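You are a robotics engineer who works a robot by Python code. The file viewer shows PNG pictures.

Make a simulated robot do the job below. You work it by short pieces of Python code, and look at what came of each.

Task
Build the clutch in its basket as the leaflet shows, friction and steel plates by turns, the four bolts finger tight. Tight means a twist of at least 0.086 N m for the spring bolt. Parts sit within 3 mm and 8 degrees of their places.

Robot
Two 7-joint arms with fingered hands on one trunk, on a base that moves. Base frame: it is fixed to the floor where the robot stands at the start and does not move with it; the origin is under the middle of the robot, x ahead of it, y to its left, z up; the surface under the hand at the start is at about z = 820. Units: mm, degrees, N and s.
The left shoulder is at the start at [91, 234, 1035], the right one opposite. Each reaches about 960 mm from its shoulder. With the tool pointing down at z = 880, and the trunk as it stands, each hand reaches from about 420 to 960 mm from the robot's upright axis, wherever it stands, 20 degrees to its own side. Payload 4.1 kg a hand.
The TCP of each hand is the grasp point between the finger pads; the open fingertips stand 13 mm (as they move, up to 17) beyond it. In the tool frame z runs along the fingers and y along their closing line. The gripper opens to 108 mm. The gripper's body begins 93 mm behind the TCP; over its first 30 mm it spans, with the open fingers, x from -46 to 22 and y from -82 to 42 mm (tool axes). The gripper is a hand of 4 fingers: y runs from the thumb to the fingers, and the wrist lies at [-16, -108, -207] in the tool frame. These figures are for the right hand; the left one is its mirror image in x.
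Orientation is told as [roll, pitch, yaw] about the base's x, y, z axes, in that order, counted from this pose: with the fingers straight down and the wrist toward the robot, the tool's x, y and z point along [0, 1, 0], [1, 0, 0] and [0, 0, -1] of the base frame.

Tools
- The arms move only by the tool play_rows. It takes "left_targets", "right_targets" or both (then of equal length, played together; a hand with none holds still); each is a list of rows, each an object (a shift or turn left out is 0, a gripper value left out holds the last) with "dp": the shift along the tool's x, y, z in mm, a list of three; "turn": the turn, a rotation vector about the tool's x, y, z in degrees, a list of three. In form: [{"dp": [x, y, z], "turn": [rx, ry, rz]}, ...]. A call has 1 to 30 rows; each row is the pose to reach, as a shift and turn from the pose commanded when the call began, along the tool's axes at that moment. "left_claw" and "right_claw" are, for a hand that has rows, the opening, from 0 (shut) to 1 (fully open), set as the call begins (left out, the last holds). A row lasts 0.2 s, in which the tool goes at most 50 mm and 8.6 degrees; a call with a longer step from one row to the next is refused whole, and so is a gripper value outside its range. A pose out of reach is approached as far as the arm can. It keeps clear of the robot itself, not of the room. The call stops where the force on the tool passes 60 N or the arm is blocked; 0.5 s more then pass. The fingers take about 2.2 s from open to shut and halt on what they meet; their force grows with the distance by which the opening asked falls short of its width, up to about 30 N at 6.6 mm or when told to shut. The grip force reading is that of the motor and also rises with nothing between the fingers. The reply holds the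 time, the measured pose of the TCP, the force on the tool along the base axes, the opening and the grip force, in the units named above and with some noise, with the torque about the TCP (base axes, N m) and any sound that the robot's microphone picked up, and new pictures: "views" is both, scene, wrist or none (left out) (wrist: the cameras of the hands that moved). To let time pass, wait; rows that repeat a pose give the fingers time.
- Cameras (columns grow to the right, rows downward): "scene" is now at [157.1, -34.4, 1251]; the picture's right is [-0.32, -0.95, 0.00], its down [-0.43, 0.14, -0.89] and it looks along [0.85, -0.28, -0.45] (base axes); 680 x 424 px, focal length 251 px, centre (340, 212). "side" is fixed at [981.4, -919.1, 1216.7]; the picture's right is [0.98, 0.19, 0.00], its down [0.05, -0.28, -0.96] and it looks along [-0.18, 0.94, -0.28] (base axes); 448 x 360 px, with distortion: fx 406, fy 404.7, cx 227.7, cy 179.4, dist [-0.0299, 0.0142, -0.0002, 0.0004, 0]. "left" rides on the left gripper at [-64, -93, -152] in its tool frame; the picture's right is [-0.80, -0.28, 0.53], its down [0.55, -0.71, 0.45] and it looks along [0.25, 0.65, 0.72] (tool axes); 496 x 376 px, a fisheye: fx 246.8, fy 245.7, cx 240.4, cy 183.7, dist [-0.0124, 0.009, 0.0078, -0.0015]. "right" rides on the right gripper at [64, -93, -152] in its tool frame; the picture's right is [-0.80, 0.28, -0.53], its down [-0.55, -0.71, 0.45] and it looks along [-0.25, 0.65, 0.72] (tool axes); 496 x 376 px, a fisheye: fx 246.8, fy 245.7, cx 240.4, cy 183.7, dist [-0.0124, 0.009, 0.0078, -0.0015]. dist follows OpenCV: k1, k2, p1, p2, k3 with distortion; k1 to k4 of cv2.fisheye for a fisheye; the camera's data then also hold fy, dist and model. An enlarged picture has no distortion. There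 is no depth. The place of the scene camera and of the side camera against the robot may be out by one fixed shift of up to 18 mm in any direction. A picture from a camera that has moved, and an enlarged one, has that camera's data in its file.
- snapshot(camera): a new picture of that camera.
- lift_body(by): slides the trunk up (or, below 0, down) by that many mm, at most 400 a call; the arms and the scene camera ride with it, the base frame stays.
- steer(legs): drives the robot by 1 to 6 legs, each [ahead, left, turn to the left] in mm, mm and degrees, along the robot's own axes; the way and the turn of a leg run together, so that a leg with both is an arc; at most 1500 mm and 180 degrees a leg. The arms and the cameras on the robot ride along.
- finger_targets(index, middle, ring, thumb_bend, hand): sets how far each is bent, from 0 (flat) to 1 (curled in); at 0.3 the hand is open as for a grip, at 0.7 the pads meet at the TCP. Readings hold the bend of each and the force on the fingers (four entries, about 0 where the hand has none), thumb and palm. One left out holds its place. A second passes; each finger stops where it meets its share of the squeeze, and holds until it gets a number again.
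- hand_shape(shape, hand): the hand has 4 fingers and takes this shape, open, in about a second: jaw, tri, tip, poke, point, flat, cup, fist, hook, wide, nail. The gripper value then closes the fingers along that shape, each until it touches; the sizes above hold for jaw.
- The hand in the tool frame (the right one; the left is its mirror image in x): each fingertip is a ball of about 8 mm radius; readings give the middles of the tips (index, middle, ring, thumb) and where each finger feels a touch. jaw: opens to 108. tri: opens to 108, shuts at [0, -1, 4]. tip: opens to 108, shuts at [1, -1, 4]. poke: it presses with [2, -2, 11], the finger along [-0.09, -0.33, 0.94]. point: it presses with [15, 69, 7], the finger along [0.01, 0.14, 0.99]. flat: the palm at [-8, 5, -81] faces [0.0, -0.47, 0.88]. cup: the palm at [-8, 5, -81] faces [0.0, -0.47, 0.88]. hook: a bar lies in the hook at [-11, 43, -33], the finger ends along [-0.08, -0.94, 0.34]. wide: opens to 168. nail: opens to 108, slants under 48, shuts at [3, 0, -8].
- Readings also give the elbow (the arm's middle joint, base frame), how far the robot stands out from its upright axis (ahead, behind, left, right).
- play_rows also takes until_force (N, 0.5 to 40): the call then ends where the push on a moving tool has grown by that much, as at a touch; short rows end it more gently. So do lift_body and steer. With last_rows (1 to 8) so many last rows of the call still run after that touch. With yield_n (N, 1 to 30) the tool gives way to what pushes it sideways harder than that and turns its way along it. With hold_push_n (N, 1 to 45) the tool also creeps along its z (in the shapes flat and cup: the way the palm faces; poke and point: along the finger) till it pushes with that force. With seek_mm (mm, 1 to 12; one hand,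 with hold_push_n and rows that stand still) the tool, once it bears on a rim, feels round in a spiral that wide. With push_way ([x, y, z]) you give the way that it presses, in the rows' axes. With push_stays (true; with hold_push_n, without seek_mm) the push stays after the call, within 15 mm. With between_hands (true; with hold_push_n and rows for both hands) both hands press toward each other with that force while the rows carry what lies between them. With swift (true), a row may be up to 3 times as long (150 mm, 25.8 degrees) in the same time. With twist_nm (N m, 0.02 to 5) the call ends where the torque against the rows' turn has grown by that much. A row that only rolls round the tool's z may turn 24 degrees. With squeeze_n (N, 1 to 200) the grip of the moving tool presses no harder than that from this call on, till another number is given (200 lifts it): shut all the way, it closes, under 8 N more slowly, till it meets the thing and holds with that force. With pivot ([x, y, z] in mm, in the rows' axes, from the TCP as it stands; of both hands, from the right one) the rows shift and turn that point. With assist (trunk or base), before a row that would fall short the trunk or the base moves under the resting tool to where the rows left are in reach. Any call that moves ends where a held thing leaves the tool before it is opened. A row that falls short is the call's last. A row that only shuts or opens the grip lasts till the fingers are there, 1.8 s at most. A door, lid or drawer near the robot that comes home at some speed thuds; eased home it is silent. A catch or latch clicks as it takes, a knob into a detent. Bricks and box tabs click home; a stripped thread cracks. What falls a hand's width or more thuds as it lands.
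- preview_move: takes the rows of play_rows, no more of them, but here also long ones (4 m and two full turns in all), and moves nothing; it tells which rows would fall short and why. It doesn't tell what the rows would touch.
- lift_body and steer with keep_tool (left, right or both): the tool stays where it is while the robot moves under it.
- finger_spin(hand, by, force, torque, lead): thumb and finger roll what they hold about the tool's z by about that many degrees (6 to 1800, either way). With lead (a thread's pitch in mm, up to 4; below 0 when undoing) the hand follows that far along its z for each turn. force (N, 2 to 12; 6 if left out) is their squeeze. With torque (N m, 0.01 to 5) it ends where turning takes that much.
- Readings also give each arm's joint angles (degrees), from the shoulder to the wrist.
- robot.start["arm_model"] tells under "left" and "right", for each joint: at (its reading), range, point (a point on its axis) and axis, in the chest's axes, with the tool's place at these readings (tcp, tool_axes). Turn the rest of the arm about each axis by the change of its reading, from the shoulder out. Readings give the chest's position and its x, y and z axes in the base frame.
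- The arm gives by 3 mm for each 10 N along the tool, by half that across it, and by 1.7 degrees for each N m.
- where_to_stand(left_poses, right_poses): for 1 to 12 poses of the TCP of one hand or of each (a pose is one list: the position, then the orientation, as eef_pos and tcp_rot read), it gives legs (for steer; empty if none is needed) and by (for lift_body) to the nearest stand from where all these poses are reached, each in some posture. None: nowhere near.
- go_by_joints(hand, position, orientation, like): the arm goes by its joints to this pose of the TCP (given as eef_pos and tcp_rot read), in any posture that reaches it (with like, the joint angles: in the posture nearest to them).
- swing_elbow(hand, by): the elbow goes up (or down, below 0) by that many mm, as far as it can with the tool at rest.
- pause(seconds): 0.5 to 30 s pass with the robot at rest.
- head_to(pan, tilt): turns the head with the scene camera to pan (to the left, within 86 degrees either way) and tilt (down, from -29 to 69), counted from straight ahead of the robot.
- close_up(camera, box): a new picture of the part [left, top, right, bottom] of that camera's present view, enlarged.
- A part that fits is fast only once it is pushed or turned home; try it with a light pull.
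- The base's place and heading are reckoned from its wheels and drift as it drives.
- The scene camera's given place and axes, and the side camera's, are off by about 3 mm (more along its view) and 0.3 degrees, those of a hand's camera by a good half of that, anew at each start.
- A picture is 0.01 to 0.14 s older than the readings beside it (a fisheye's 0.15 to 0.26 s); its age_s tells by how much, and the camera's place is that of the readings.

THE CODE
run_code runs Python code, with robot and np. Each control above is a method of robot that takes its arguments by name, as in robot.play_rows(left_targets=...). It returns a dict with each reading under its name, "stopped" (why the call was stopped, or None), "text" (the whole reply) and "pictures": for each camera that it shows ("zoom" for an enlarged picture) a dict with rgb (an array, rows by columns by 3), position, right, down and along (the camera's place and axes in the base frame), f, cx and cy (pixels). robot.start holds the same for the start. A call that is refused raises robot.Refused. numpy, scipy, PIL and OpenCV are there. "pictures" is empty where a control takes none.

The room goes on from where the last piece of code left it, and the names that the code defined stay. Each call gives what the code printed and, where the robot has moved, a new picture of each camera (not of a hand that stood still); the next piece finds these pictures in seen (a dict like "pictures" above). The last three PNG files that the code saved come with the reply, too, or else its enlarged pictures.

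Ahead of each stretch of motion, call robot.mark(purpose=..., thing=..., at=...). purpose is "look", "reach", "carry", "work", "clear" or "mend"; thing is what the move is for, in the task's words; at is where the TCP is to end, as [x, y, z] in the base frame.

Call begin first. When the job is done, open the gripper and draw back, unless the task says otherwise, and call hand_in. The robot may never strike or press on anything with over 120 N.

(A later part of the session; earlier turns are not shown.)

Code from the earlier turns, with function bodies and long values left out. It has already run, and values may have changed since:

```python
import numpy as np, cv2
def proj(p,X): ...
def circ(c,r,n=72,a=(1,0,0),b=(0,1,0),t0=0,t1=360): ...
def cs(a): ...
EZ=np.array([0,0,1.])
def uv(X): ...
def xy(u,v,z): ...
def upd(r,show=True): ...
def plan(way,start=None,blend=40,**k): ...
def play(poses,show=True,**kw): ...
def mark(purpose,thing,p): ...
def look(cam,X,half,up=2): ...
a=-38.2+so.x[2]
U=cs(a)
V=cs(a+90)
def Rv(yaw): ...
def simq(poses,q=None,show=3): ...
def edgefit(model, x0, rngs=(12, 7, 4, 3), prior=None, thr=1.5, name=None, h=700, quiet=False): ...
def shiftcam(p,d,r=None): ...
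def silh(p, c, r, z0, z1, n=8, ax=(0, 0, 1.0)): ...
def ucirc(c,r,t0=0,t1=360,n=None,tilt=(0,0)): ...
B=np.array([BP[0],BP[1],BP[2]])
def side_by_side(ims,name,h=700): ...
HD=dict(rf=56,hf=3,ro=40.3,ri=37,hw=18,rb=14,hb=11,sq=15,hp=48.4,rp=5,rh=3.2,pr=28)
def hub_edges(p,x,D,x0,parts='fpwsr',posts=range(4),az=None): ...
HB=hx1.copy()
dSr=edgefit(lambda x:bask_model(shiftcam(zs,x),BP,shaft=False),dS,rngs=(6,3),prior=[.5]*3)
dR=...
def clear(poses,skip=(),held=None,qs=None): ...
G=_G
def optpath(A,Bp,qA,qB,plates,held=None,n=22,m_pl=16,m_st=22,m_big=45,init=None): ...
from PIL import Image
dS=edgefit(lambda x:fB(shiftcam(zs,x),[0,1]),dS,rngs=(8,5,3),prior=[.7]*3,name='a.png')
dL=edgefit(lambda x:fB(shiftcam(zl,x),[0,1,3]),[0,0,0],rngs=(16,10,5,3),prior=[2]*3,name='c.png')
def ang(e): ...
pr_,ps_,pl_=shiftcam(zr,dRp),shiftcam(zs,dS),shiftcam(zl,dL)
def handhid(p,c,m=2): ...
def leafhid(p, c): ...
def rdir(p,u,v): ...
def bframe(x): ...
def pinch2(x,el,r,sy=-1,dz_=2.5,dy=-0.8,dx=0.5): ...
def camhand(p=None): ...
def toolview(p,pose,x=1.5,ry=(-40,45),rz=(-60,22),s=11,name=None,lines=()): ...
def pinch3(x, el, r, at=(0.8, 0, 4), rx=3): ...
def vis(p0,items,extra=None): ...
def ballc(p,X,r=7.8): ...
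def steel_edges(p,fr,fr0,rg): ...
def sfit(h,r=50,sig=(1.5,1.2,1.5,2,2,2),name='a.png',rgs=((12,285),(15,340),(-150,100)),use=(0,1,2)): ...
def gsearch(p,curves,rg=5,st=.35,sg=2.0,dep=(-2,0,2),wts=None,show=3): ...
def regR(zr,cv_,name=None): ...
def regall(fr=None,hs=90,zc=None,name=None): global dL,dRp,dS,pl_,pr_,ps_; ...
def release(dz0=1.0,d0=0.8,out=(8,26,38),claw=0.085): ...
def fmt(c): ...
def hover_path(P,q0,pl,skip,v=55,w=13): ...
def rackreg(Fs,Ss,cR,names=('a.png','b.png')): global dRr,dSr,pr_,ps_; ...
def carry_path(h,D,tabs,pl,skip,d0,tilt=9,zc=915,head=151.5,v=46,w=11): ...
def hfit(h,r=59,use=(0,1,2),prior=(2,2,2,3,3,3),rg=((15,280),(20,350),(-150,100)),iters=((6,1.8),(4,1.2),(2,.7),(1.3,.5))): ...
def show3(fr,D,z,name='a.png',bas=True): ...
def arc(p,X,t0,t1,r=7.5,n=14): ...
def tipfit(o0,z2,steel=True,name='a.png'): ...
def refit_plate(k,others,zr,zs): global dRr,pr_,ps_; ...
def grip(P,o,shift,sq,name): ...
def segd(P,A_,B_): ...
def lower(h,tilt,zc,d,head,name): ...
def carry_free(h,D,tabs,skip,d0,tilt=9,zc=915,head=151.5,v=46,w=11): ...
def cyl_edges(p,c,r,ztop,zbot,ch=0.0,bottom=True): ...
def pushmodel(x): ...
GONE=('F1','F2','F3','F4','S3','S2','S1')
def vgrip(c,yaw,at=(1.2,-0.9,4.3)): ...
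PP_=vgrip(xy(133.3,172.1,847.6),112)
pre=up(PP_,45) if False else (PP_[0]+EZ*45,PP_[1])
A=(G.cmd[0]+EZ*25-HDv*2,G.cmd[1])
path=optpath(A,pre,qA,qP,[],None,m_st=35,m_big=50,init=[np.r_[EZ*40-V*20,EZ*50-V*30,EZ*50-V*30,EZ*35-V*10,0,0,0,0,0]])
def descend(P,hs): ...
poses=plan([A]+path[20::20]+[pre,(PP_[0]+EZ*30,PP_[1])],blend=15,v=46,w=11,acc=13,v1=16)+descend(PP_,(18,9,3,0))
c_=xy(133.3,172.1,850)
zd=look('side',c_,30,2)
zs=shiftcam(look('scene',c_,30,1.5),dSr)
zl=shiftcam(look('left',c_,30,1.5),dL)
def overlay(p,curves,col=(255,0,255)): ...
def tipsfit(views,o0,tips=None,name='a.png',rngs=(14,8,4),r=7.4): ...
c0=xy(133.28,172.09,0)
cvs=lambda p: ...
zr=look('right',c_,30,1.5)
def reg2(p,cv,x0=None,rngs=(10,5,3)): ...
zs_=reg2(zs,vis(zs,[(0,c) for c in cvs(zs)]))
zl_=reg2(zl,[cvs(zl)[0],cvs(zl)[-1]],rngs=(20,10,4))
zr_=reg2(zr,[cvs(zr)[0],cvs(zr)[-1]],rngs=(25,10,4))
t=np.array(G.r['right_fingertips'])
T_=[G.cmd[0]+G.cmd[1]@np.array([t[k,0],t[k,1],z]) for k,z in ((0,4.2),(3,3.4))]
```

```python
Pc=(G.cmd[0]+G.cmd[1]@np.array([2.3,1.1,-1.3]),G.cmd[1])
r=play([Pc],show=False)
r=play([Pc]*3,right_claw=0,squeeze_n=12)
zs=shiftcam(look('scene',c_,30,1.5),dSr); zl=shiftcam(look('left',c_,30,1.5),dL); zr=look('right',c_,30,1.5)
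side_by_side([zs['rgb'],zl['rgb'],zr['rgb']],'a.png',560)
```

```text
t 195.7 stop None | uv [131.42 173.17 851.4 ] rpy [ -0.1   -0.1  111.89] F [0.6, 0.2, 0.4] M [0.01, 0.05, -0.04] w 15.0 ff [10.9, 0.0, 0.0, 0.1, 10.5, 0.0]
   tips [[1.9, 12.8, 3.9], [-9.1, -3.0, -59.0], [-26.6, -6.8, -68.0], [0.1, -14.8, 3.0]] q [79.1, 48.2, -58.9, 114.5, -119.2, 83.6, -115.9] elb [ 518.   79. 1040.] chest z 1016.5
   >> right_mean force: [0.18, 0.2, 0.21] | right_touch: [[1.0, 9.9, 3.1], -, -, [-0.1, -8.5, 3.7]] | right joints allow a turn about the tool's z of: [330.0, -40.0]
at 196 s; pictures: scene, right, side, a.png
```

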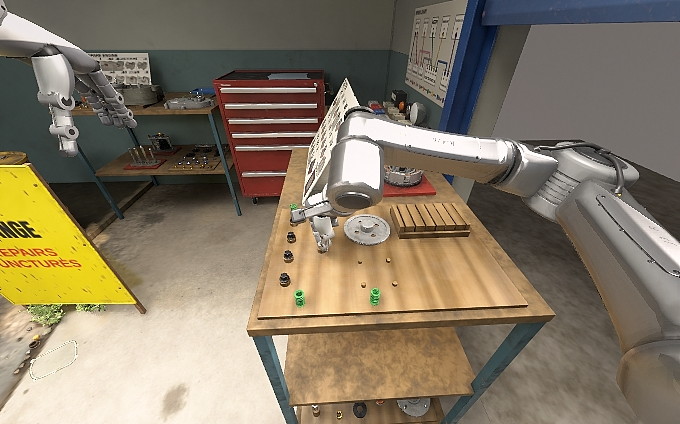

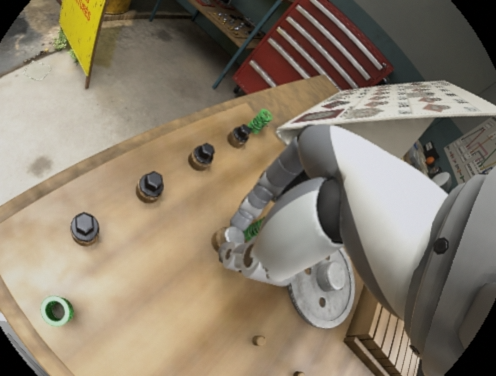

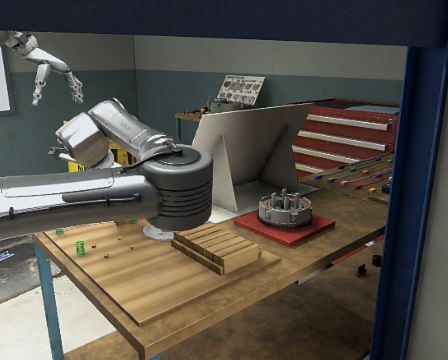

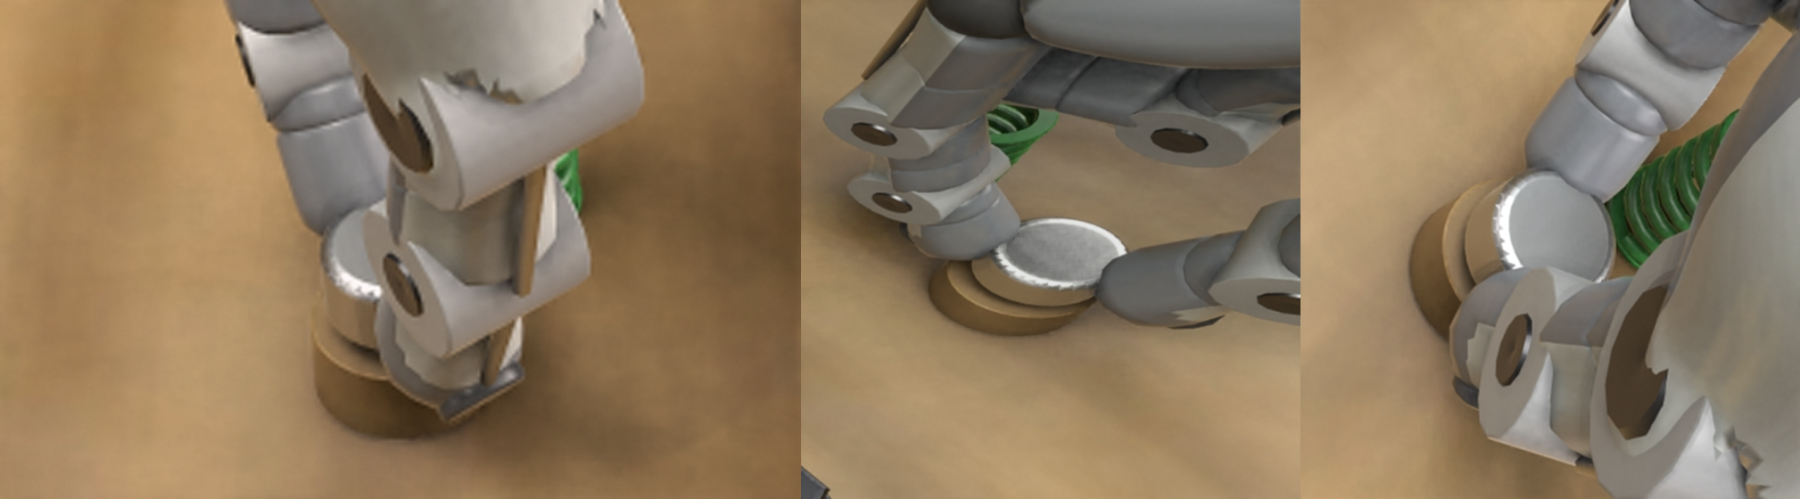

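```python
def vcarry(target,yaw,held,lift=24,over=40,v=46,w=8.4,tail=(24,11,3,0),skip=GONE,m_st=25,qg=(84,53,-65,50,-103,64,-155.),bump=(40,60,60,30)):
    q=np.array(G.r['right_joint angles'],float); hov=(np.array(target),Rv(yaw)); pre=(hov[0]+EZ*over,hov[1])
    qH=simq([pre]*6,np.array(qg,float),show=0)[-1][0]; L1=(G.cmd[0]+EZ*lift,G.cmd[1]); A=(G.cmd[0]+EZ*(lift+14),G.cmd[1])
    path=optpath(A,pre,q,qH,[],held,m_st=m_st,m_big=45,init=[np.r_[np.concatenate([EZ*b-V*0 for b in bump]),0,0,0,0,0]])
    poses=plan([L1,A]+path[20::20]+[pre,(hov[0]+EZ*tail[0],hov[1])],blend=14,v=v,w=w,acc=11,v0=4,v1=15)+descend(hov,tail[1:])
    o=simq(poses,show=0); print(len(poses),fmt(clear(poses[2:],skip=skip,held=held,qs=[x[0] for x in o[2:]])),'end q',o[-1][0].round(),'max err',max(x[3] for x in o).round(2),'elb z',max(x[1][2] for x in o).round())
    print(np.array([uv(p) for p,R in poses]).round().tolist()); return poses
hp=np.array([[0.8,-.8,z] for z in (0,5,10,15,22,22,22)]+[[9*np.cos(t),9*np.sin(t),8] for t in np.arange(0,6.2,.3)])
poses=vcarry(np.r_[B[:2],910]-Rv(87)@np.array([.8,-.8,0]),87,hp,over=36)
```

```text
cost 26046 viol 19.9
16 {'ha/leaflet': (30.0, 4), 'ha/basket': (8.0, 13), 'ha/parts': (24.0, 0), 'he/basket': (11.6, 13), 'he/parts': (13.1, 0)} end q [  81.   51.  -55.   50. -112.   69. -157.] max err 0.0 elb z 1078.0
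[[132.0, 174.0, 862.0], [132.0, 174.0, 881.0], [146.0, 191.0, 894.0], [170.0, 220.0, 898.0], [198.0, 254.0, 904.0], [226.0, 287.0, 910.0], [253.0, 320.0, 916.0], [281.0, 354.0, 923.0], [308.0, 387.0, 932.0], [336.0, 420.0, 940.0], [361.0, 450.0, 944.0], [379.0, 472.0, 946.0], [385.0, 480.0, 934.0], [385.0, 480.0, 921.0], [385.0, 480.0, 913.0], [385.0, 480.0, 910.0]]
at 196 s; pictures: none, as the robot has not moved
```

```python
from scipy.interpolate import CubicSpline, PchipInterpolator
def bez(P,n=14):
    from math import comb
    P=np.array(P); k=len(P)-1; t=np.linspace(0,1,n)[:,None]; return sum(comb(k,i)*t**i*(1-t)**(k-i)*P[i] for i in range(k+1))
def yawof(R): return ang(R[:,1])
def vpath(ctrl,yaw1,head,tail,held=None,v=46,w=8.4,v0=4,v1=15,acc=12,skip=GONE,sy=(0,1),show=True):
    # head: poses first passed; ctrl: Bezier points (base frame) after them; tail: rows appended as they are
    y0=yawof((head[-1] if head else G.cmd)[1]); Pb=bez([(head[-1] if head else G.cmd)[0]]+list(ctrl),24); s=np.r_[0,np.cumsum(np.linalg.norm(np.diff(Pb,axis=0),axis=1))]; s/=s[-1]
    u=np.clip((s-sy[0])/(sy[1]-sy[0]),0,1); u=u*u*(3-2*u)
    way=list(head)+[(p,Rv(y0+(yaw1-y0)*k)) for p,k in zip(Pb[1:],u[1:])]
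    poses=plan(way,blend=6,v=v,w=w,acc=acc,v0=v0,v1=v1)+list(tail)
    o=simq(poses,show=0); dense=[(poses[i][0]*(1-f)+poses[i+1][0]*f,poses[i][1]) for i in range(1,len(poses)-1) for f in (0,.5)]; qs=[o[i][0] for i in range(1,len(poses)-1) for f in (0,.5)]
    print(len(poses),{k:(v_[0],v_[1]/2+1) for k,v_ in fmt(clear(dense,skip=skip,held=held,qs=qs)).items()},'end q',o[-1][0].round(),'max err',max(x[3] for x in o).round(2),'elb z',max(x[1][2] for x in o).round())
    if show: print(np.array([uv(p) for p,R in poses]).round().astype(int).tolist())
    return poses
hov=(np.r_[B[:2],910]-Rv(87)@np.array([.8,-.8,0]),Rv(87)); p0=G.cmd[0]
poses=vpath([p0+EZ*60,xy(300,270,935),hov[0]+EZ*70,hov[0]+EZ*62,hov[0]+EZ*22],87,[(p0+EZ*18,G.cmd[1])],descend(hov,(10,3,0)),hp)
```

```text
16 {'ha/basket': (8.4, 14.5), 'ha/parts': (14.8, 1.0), 'he/table': (28.4, 1.0), 'he/basket': (11.6, 14.5), 'he/parts': (8.9, 1.0)} end q [  81.   51.  -55.   50. -112.   69. -157.] max err 0.0 elb z 1084.0
[[132, 174, 862], [136, 176, 881], [157, 192, 897], [187, 217, 910], [218, 246, 921], [247, 277, 931], [275, 310, 939], [302, 344, 947], [327, 379, 954], [350, 416, 959], [371, 451, 961], [384, 476, 951], [385, 480, 932], [385, 480, 920], [385, 480, 913], [385, 480, 910]]
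at 196 s; pictures: none, as the robot has not moved
```

```python
poses=vpath([p0+EZ*62,xy(300,270,935),hov[0]+EZ*70,hov[0]+EZ*62,hov[0]+EZ*22],87,[(p0+EZ*26,G.cmd[1])],descend(hov,(10,3,0)),hp)
mark('carry','push piece',hov[0])
r=play(poses)
r=robot.pause(seconds=0.5); upd(r)
cB=np.r_[B[:2],893]
zr=look('right',cB,42,2); zs=look('scene',cB,50,2); zd=look('side',cB,45,2.5); zl=look('left',cB,45,2)
side_by_side([zr['rgb'],zl['rgb']],'a.png',850); Image.fromarray(zs['rgb']).save('b.png'); Image.fromarray(zd['rgb']).save('c.png')
```

```text
16 {'ha/basket': (8.4, 14.5), 'ha/parts': (18.0, 1.0), 'he/table': (29.8, 1.0), 'he/basket': (11.6, 14.5), 'he/parts': (11.6, 1.0)} end q [  81.   51.  -55.   50. -112.   69. -157.] max err 0.0 elb z 1084.0
[[132, 174, 863], [133, 174, 883], [154, 189, 900], [185, 215, 912], [216, 244, 923], [246, 275, 932], [274, 308, 940], [301, 343, 947], [326, 378, 954], [350, 415, 959], [371, 451, 961], [384, 476, 951], [385, 480, 932], [385, 480, 920], [385, 480, 913], [385, 480, 910]]
t 199.4 stop None | uv [385.88 478.9  908.6 ] rpy [ 0.1   0.1  86.99] F [-0.3, -0.3, 0.5] M [0.0, -0.01, 0.01] w 13.9 ff [10.8, 0.1, 0.1, 0.0, 10.9, 0.1]
   tips [[1.6, 14.0, 4.0], [-8.4, -1.8, -63.6], [-27.7, -3.9, -71.3], [0.2, -13.9, 3.4]] q [81.4, 52.3, -56.1, 51.5, -111.6, 69.3, -156.0] elb [ 539.   71. 1061.] chest z 1016.0
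   >> right_touch: [[1.1, 9.7, 3.8], -, -, [0.7, -8.4, 2.7]] | right joints allow a turn about the tool's z of: [70.0, -10.0]
t 199.9 stop None | uv [385.88 478.9  908.6 ] rpy [ 0.2   0.1  86.99] F [0.7, -0.1, -0.1] M [-0.02, -0.03, 0.02] w 14.9 ff [10.5, 0.0, 0.0, 0.0, 10.5, 0.0]
   tips [[1.6, 14.0, 4.0], [-8.4, -1.8, -63.6], [-27.7, -3.9, -71.3], [0.2, -13.9, 3.4]] q [81.4, 52.3, -56.1, 51.4, -111.6, 69.3, -156.0] elb [ 539.   71. 1061.] chest z 1016.0
   >> right_mean force: [-0.17, 0.08, 0.02] | right_touch: [[0.5, 9.0, 3.5], -, -, [0.0, -8.6, 3.6]]
at 200 s; pictures: scene, right, side, a.png, b.png, c.png
```

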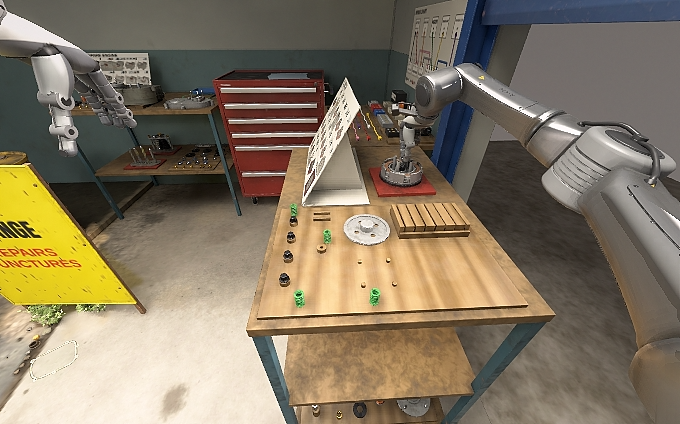

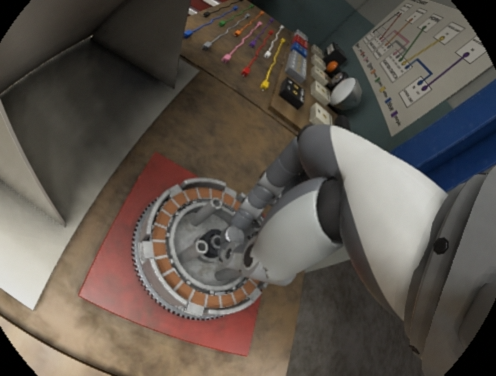

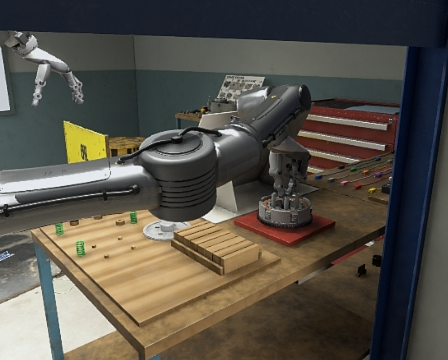

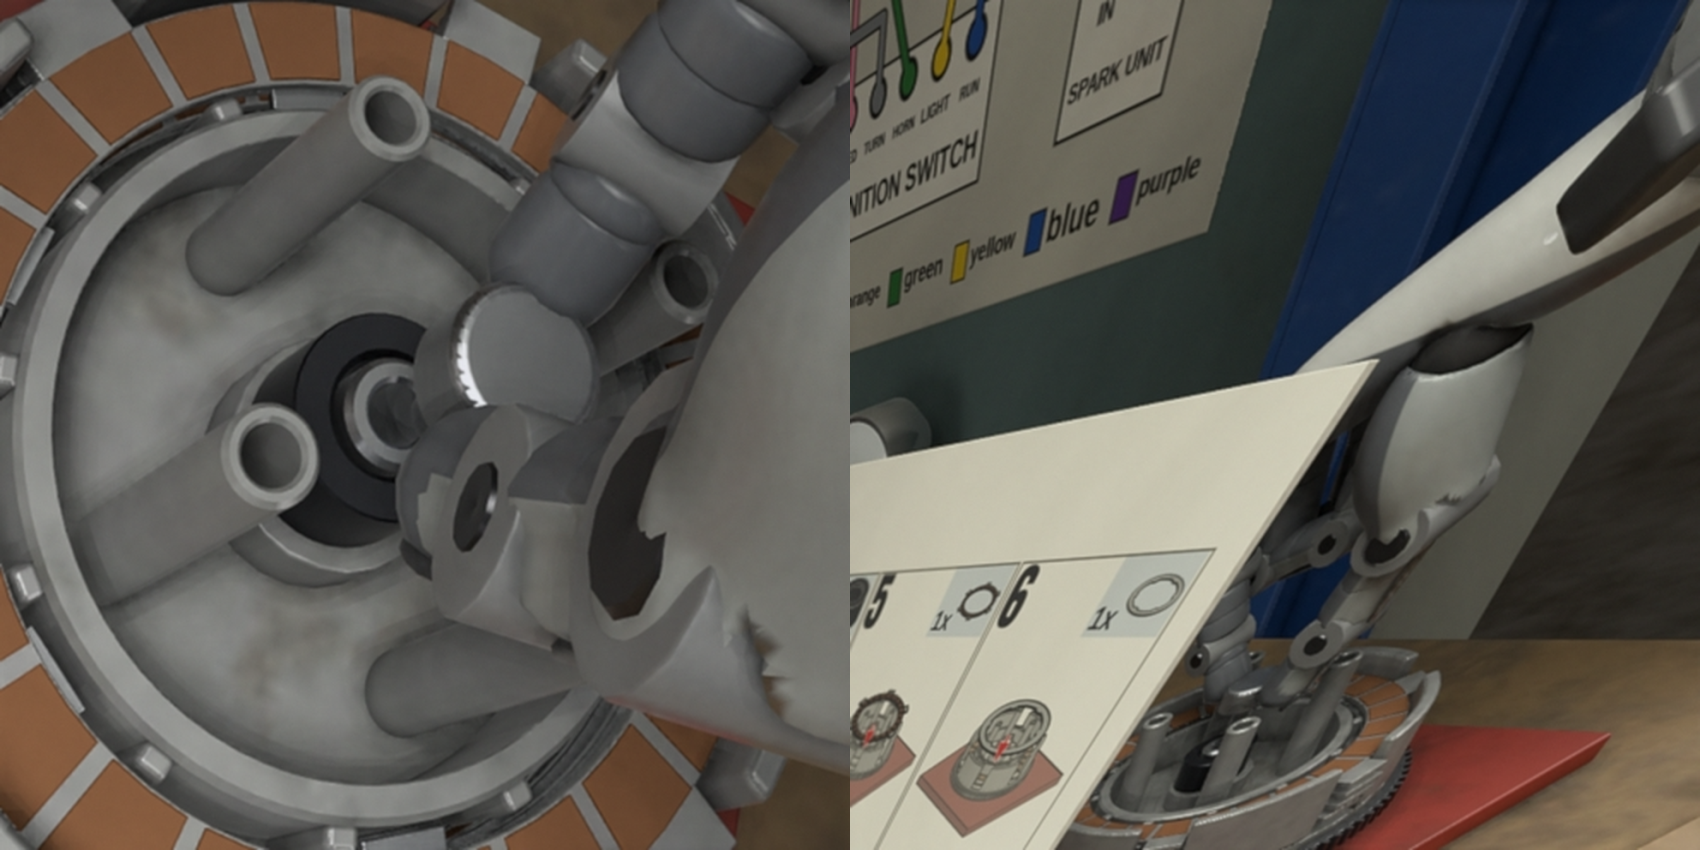

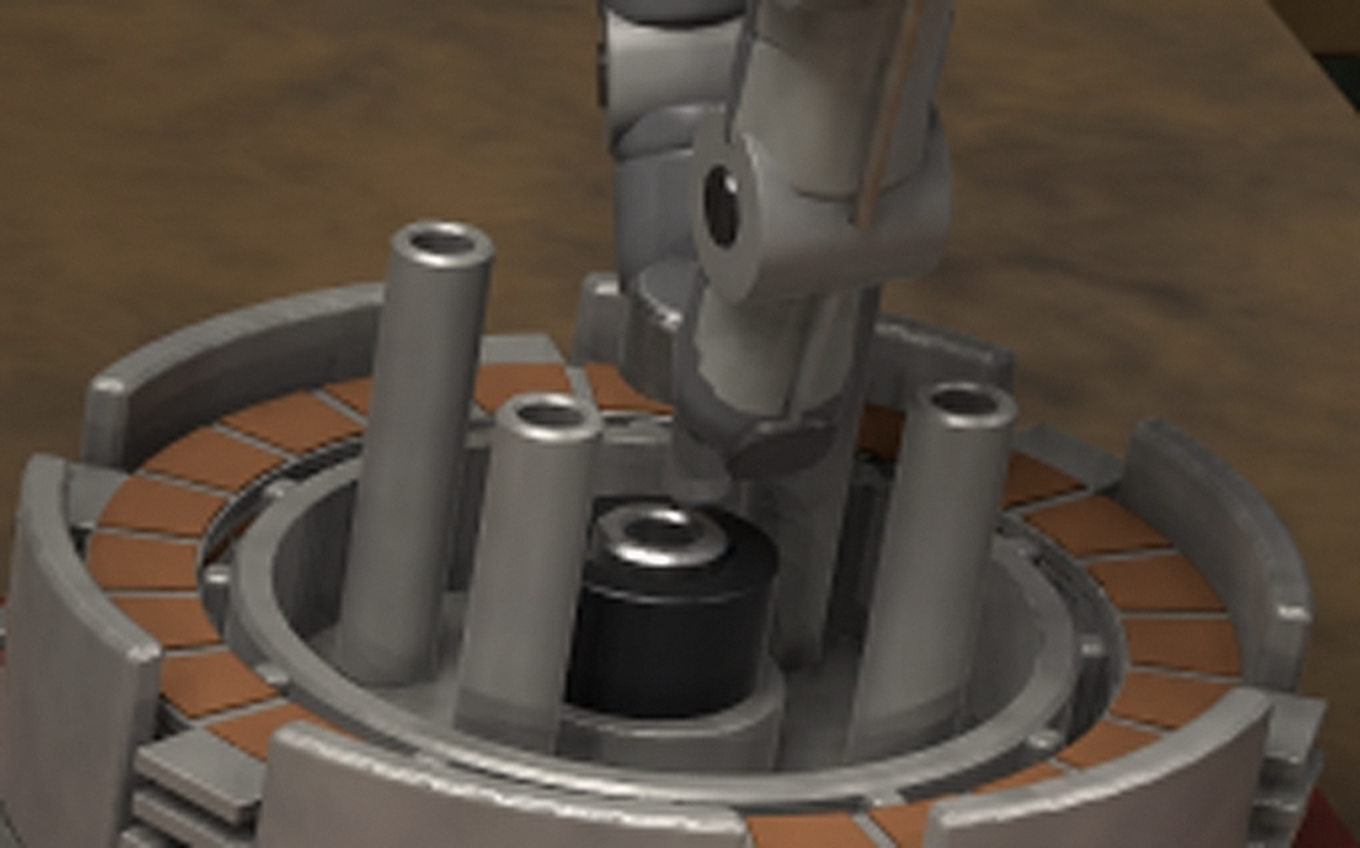

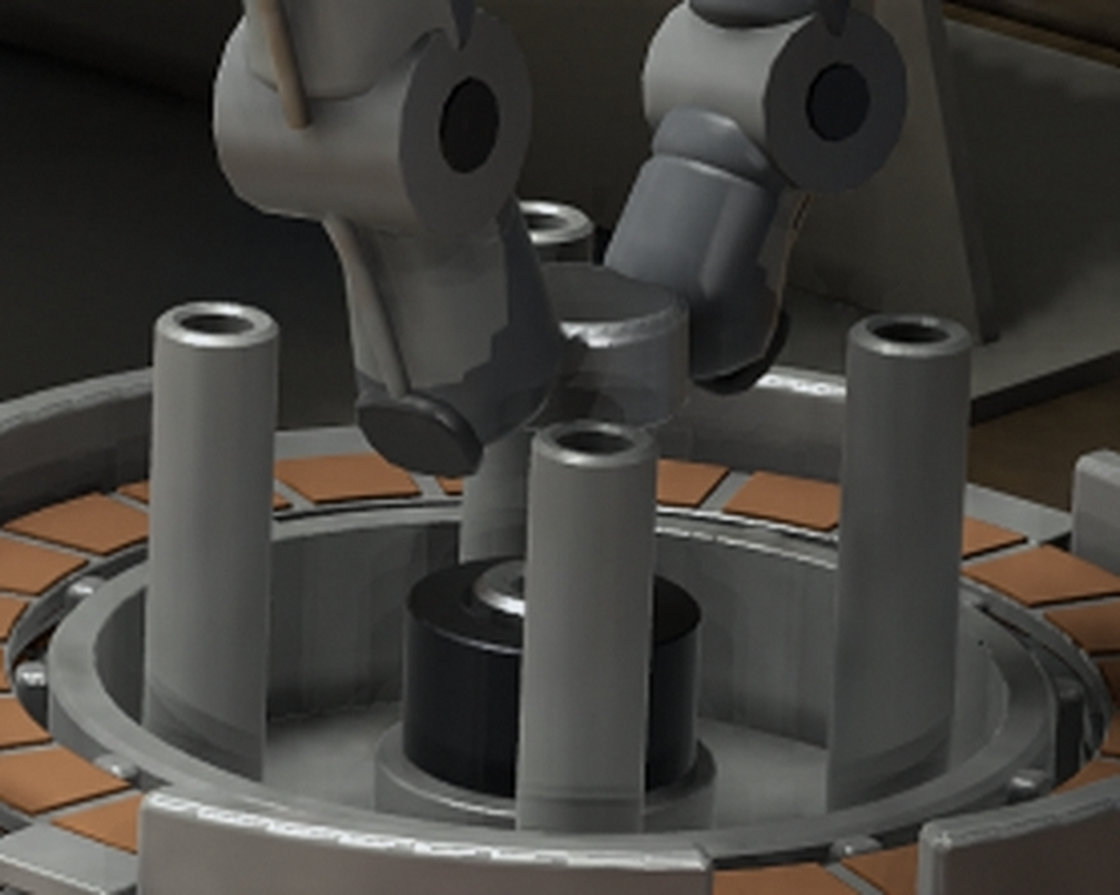

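```python
def postcurves(p,shaft=True):
    it=hub_edges(p,HB,HD,HB,'pht',posts=range(4)); A0=ang(p['position']-B)
    if shaft: it+=[(p,ucirc(B-EZ*.4,6.3,A0+110,A0+250,8))][:0]
    return vis(p,it)
def enh(im,lo=1,hi=99):
    a_,b_=np.percentile(im,[lo,hi]); return np.clip((im.astype(float)-a_)/(b_-a_)*255,0,255).astype(np.uint8)
def reg3(hr=42,hs=50,hd=45,c=None,name=None,keep=None):
    global pr_,ps_,pd_,dR,dS,dD
    c=np.r_[B[:2],893] if c is None else c; f=(lambda p:postcurves(p)) if keep is None else keep
    zr=look('right',c,hr,2); zs=look('scene',c,hs,2); zd=look('side',c,hd,2.5)
    cv=f(zr); x=gsearch(zr,cv,rg=4,st=.2,sg=2.5,dep=(-1.5,0,1.5)); dR=edgefit(lambda x:[(shiftcam(zr,x),c_) for c_ in cv],x,rngs=(6,4),prior=[1.5]*3,quiet=True)
    cv2_=f(shiftcam(zs,dS)); dS=edgefit(lambda x:[(shiftcam(zs,x),c_) for c_ in cv2_],dS,rngs=(8,5,3),prior=[.5]*3,quiet=True)
    cv3=f(zd); dD=edgefit(lambda x:[(shiftcam(zd,x),c_) for c_ in cv3],[0,0,0],rngs=(8,5,3),prior=[.5]*3,quiet=True)
    pr_,ps_,pd_=shiftcam(zr,dR),shiftcam(zs,dS),shiftcam(zd,dD); print('dR',dR.round(2),'dS',dS.round(2),'dD',dD.round(2))
    if name: side_by_side([overlay(p,k) for p,k in ((pr_,cv),(ps_,cv2_),(pd_,cv3))],name,600)
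reg3(name='a.png')
def crop(p,X,half,s=2):
    q=proj(p,np.array([X]))[0]; k=p['f']/np.linalg.norm(X-p['position'])*half; x0,y0=int(max(0,q[0]-k)),int(max(0,q[1]-k)); im=p['rgb'][y0:int(q[1]+k),x0:int(q[0]+k)]
    out=dict(p); out['rgb']=cv2.resize(im,None,fx=s,fy=s,interpolation=cv2.INTER_CUBIC); out['f']=p['f']*s; out['cx']=(p['cx']-x0+.5)*s-.5; out['cy']=(p['cy']-y0+.5)*s-.5
    if 'fy' in p: out['fy']=p['fy']*s
    return out
cs_=[crop(p,np.r_[B[:2],893],20) for p in (pr_,ps_,pd_)]
side_by_side([enh(c['rgb'],1,97) for c in cs_],'b.png',600)
```

```text
gsearch [ 0.8 -1.4  0.8  0. ] next [ 0.62 -0.6   0.   -1.5 ]
dR [-1.25 -0.21 -1.09] dS [ 0.22  0.29 -0.78] dD [ 0.02 -0.06 -0.12]
at 200 s; pictures: a.png, b.png
```

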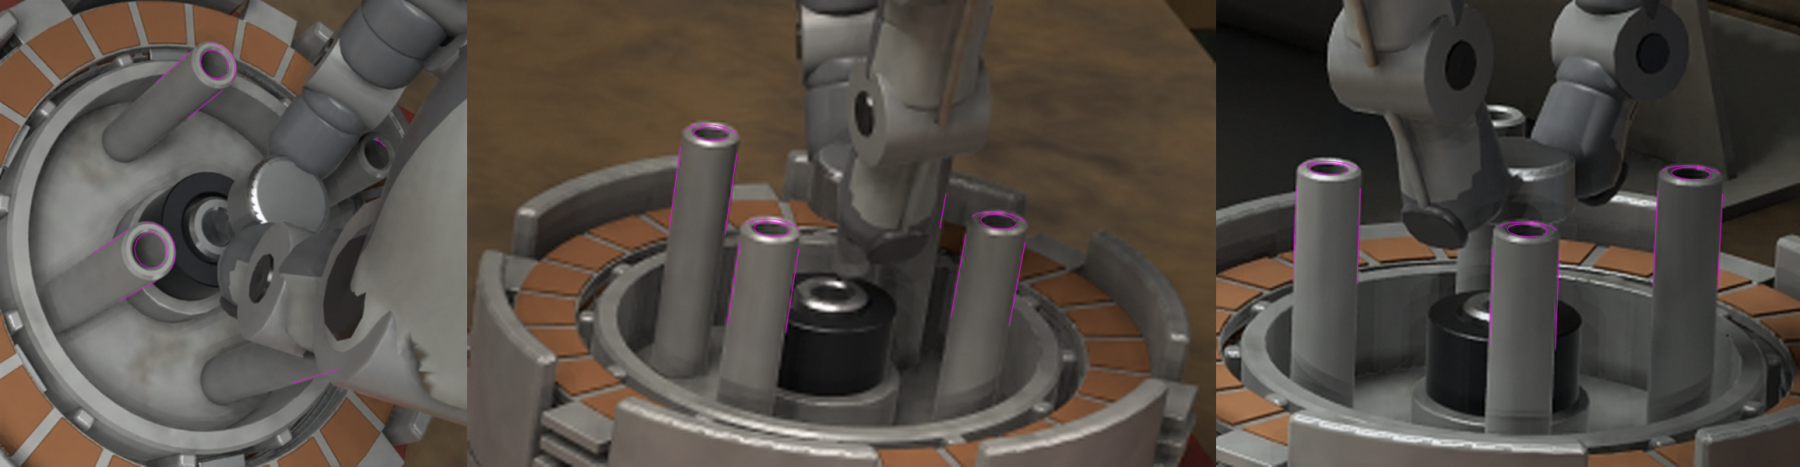

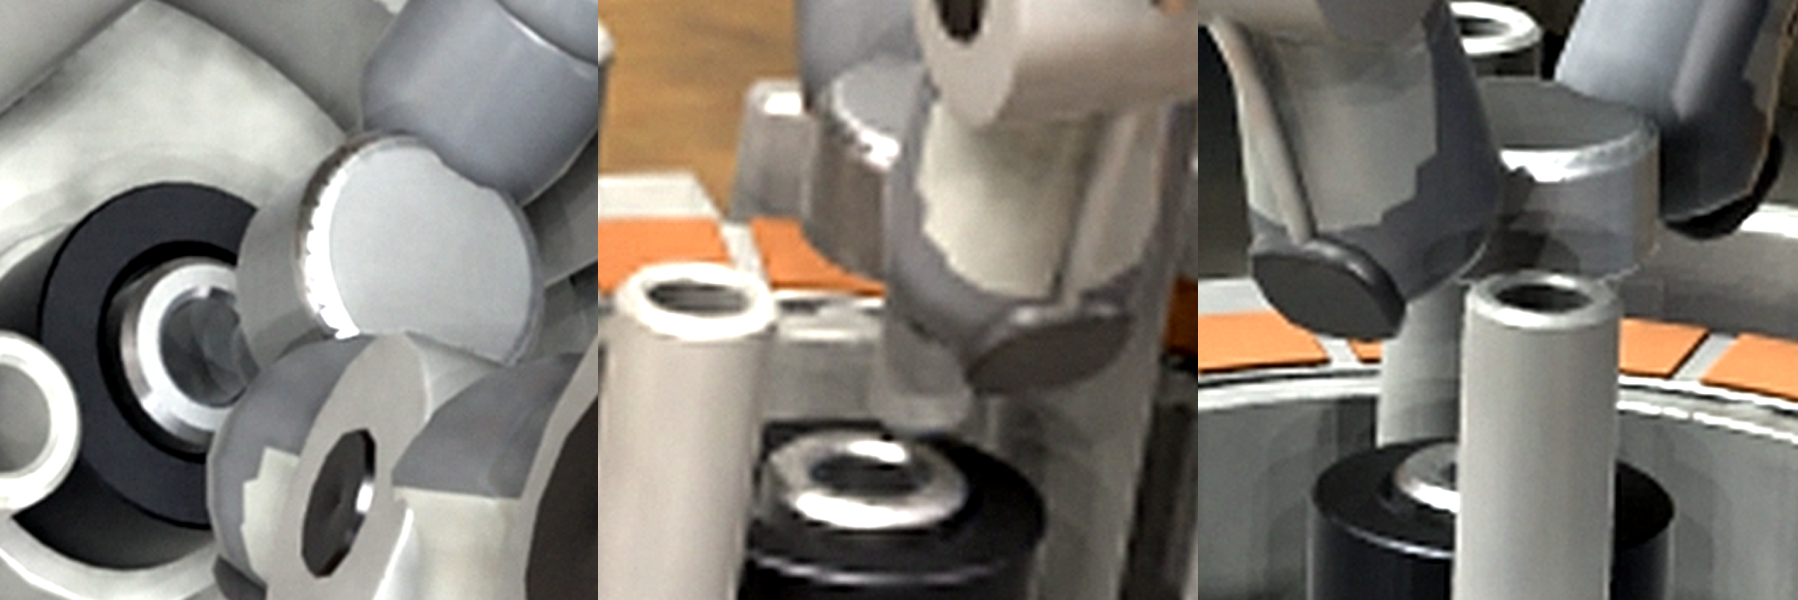

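```python
def axisframe(x):
    n=EZ+np.radians(x[3])*U+np.radians(x[4])*V; n/=np.linalg.norm(n); e1=U-n*(U@n); e1/=np.linalg.norm(e1); return xy(*x[:3]),e1,np.cross(n,e1),n
def pushcurves(p,x,parts):
    c,e1,e2,n=axisframe(x); A0=ang(p['position']-c); C=lambda h,r,t0,t1,m=10:circ(c+n*h,r,m,e1,e2,A0+t0,A0+t1); out=[]
    for pt in parts:
        if pt[0]=='top': out.append(C(-.9,8.85,*pt[1:]) if p['along'][2]<-.6 else C(-.3,8.3,*pt[1:]))
        if pt[0]=='bot': out.append(C(-8.1,9.0,*pt[1:]))
        if pt[0]=='sil': out.append(silh(p,c,9.03,-7.5,-1.8,7,n)[pt[1]])
        if pt[0]=='stem': out.append(silh(p,c,3.0,pt[2],pt[3],6,n)[pt[1]])
        if pt[0]=='tip': out.append(C(-21.3,2.1,*pt[1:],m=6))
    return out
x0=np.array([386.3,478.3,907.6,0,0]); full=[('top',0,360),('bot',-90,90),('sil',0),('sil',1),('stem',0,-20,-10),('stem',1,-20,-10),('tip',-90,90)]
def full_(p,x):
    c,e1,e2,n=axisframe(x); return [circ(c-n*h,r_,40,e1,e2,0,360) for h,r_ in ((0,7.9),(1.2,9.03),(8.1,9.03),(20.3,3),(21.3,2.1))]+silh(p,c,3,-20.3,-9,4,n)+[silh(p,c,9.03,-8,-1.2,4,n)[0]]
side_by_side([overlay(dict(c,rgb=enh(c['rgb'],1,97)),full_(c,x0)+[ucirc(B,3.3,0,360,40)]) for c in cs_],'a.png',600)
```

```text
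at 200 s; pictures: a.png
```

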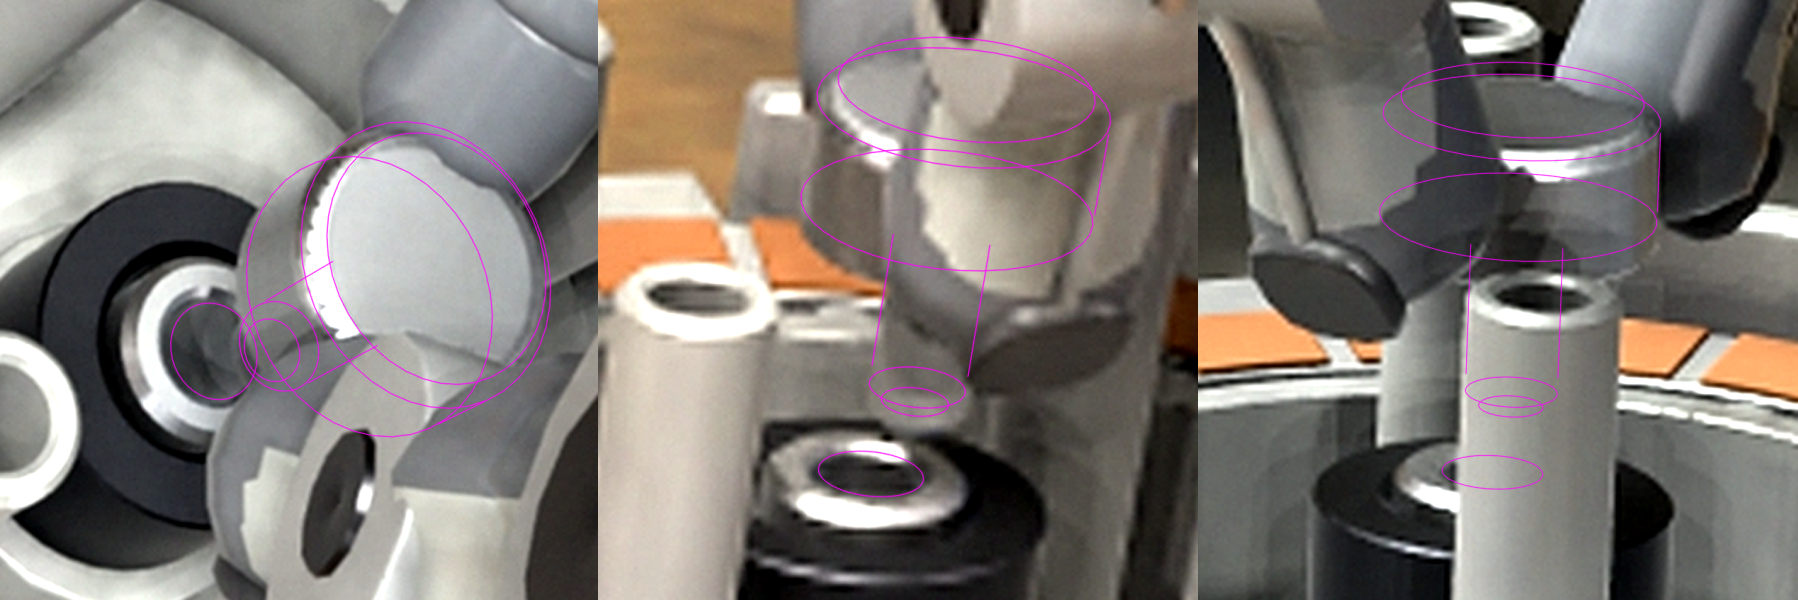

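```python
PARTS=[[('top',60,110),('top',170,255),('bot',-10,85)],[('top',-150,-100),('bot',-85,-30),('sil',0),('sil',1),('stem',0,-20,-16),('stem',1,-20,-16),('tip',-60,60)],[('top',100,135),('top',170,190),('sil',0),('sil',1),('bot',45,80)]]
def pm(x):
    out=[]
    for p,pt in zip(cs_,PARTS): out+=[(p,c) for c in pushcurves(p,x,pt)]
    return out
x0=np.array([386.2,478.3,906.5,0,0])
side_by_side([overlay(dict(c,rgb=enh(c['rgb'],1,97)),pushcurves(c,x0,pt)) for c,pt in zip(cs_,PARTS)],'a.png',600)
```

```text
at 200 s; pictures: a.png
```

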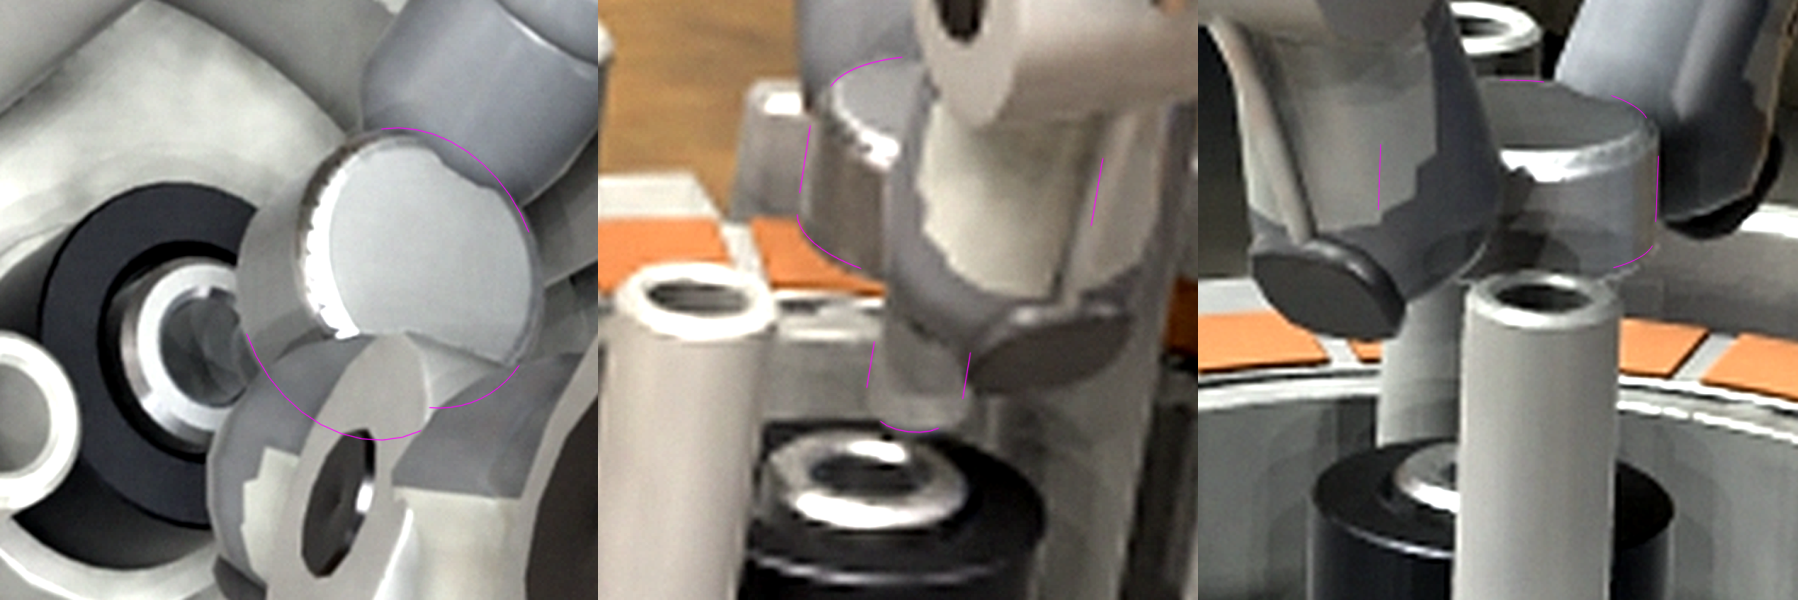

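```python
P1=(G.cmd[0]-2.2*U+0.85*V-EZ*1,G.cmd[1]); mark('carry','push piece',P1[0]-EZ*15)
r=play([P1]+descend(P1,(-2,-5.5,-9,-12.5,-15,-17)),until_force=3.5)
cB=np.r_[B[:2],888]; zr=look('right',cB,30,1.5); zs=shiftcam(look('scene',cB,50,2),dS); zd=look('side',cB,40,2)
cs_=[crop(p,cB,22) for p in (zr,zs,zd)]; side_by_side([enh(c['rgb'],1,98) for c in cs_],'a.png',600); print(uv(G.cmd[0]))
```

```text
t 201.8 stop None | uv [383.64 480.72 891.8 ] rpy [ 0.2   0.1  86.99] F [0.4, -0.8, 2.6] M [0.0, 0.01, -0.02] w 14.4 ff [10.4, 0.0, 0.0, 0.1, 10.8, 0.1]
   tips [[1.9, 14.5, 3.7], [-8.4, -1.8, -63.6], [-27.7, -3.9, -71.3], [0.2, -13.9, 3.4]] q [80.2, 51.9, -56.5, 51.7, -112.0, 67.9, -155.3] elb [ 540.   71. 1055.] chest z 1016.0
   >> right_touch: [[2.2, 9.2, 3.8], -, -, [0.2, -8.4, 3.4]] | right joints allow a turn about the tool's z of: [70.0, -10.0]
[383.05 480.5  892.  ]
at 202 s; pictures: scene, right, side, a.png
```

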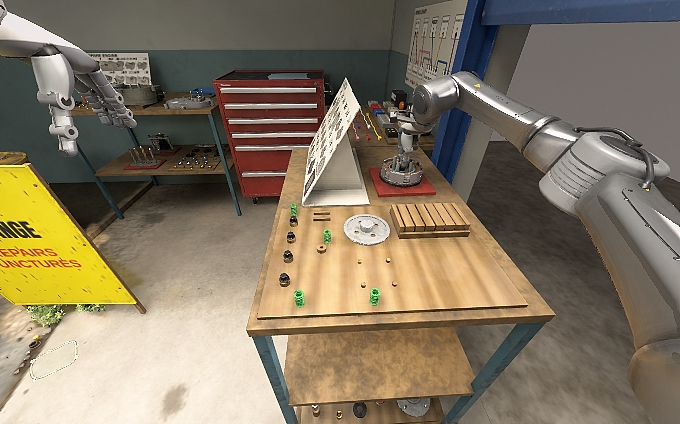

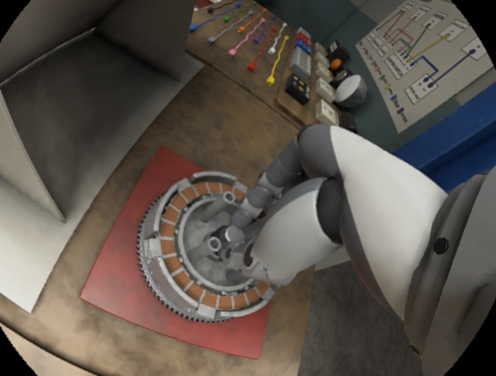

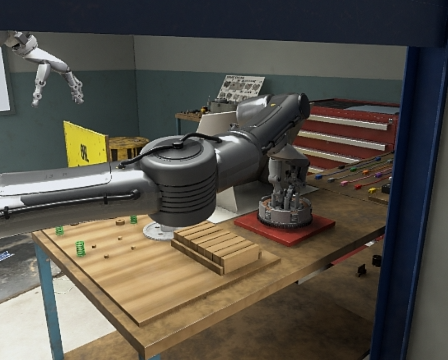

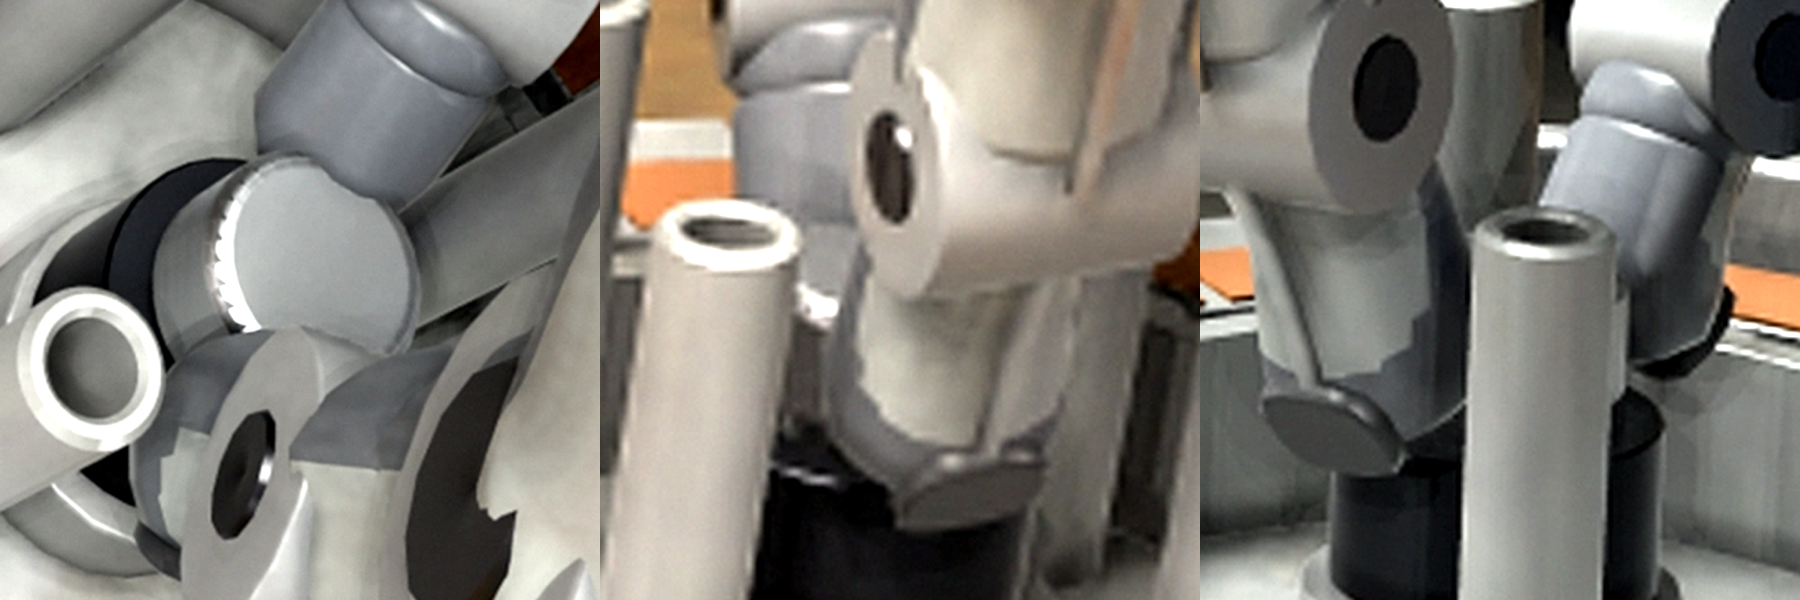

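```python
cPP=xy(242,237,838); zs=shiftcam(look('scene',cPP,70,2),dSr); zd=look('side',cPP,70,2.5); zl=shiftcam(look('left',cPP,75,2),dL)
def ppframe(x):
    # x: u,v,z of the underside, hole phase, tilt to U, tilt to V
    n=EZ+np.radians(x[4])*U+np.radians(x[5])*V; n/=np.linalg.norm(n); e1=cs(a+x[3]); e1=e1-n*(e1@n); e1/=np.linalg.norm(e1); return xy(*x[:3]),e1,np.cross(n,e1),n
PD=dict(ro=55.6,ri=47.5,t=3.0,hr=5.0,rb=15.0,hb=18.0,rh=5.7,pr=28.0)
def pp_edges(p,x,D,x0=None,holes=range(4),parts='oirhbs'):
    c,e1,e2,n=ppframe(x); x0=x if x0 is None else x0; c0=ppframe(x0)[0]; A0=ang(p['position']-c0)-x0[3]; out=[]
    C=lambda h,r,t0,t1,m=10,cc=c:circ(cc+n*h,r,m,e1,e2,t0,t1)
    if 'o' in parts: out+=[C(D['hr']-.15,D['ro']-.15,A0+t,A0+t+20,6) for t in range(100,260,20)]
    if 'r' in parts: out+=[C(0.15,D['ro']-.15,A0+t,A0+t+20,6) for t in range(-70,70,20)]
    if 'i' in parts: out+=[C(D['hr'],D['ri'],A0+t,A0+t+20,6) for t in range(110,250,20)]
    if 'h' in parts:
        for k in holes:
            cc=c+D['pr']*(np.cos(k*np.pi/2)*e1+np.sin(k*np.pi/2)*e2); out+=[C(D['t'],D['rh'],A0+t,A0+t+85,6,cc) for t in range(0,360,90)]
    if 'b' in parts: out+=[C(D['t'],D['rb'],A0-60,A0+60,12)]
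    if 's' in parts: out+=silh(p,c,D['rb'],D['t']+2,D['hb']-3,6,n)
    if 't' in parts: out+=[C(D['hb']-.3,D['rb']-.9,A0+120,A0+240,12)]
    return out
keys=['ro','ri','t','hr','rb','hb','rh','pr']; xpp0=np.array([242,237,829.6,24.5,0,0])
def ppm(y):
    x=np.array([y[0],y[1],829.6,y[2],0,0]); D=dict(zip(keys,y[3:11])); b_=shiftcam(zl,y[11]*zl['right']+y[12]*zl['down'])
    return [(zs,c) for c in pp_edges(zs,x,D,xpp0,holes=[2,3],parts='oirhbst')]+[(zs,c) for c in pp_edges(zs,x,D,xpp0,holes=[0],parts='h')]+[(b_,c) for c in pp_edges(zl,x,D,xpp0,holes=[1,2,3],parts='oirhbt')]
y=edgefit(ppm,np.r_[242,237,24.5,[PD[k] for k in keys],3,0],rngs=(14,8,5,3),name='a.png'); print(dict(zip(keys,y[3:11].round(2))))
Image.fromarray(zd['rgb']).save('b.png')
```

```text
fit [243.38 243.52  24.55  57.08  48.65  -2.71  -0.26  15.78  14.66   5.83  28.4   -4.69  -1.72] med 0.39 n 459
{'ro': np.float64(57.08), 'ri': np.float64(48.65), 't': np.float64(-2.71), 'hr': np.float64(-0.26), 'rb': np.float64(15.78), 'hb': np.float64(14.66), 'rh': np.float64(5.83), 'pr': np.float64(28.4)}
at 202 s; pictures: a.png, b.png
```

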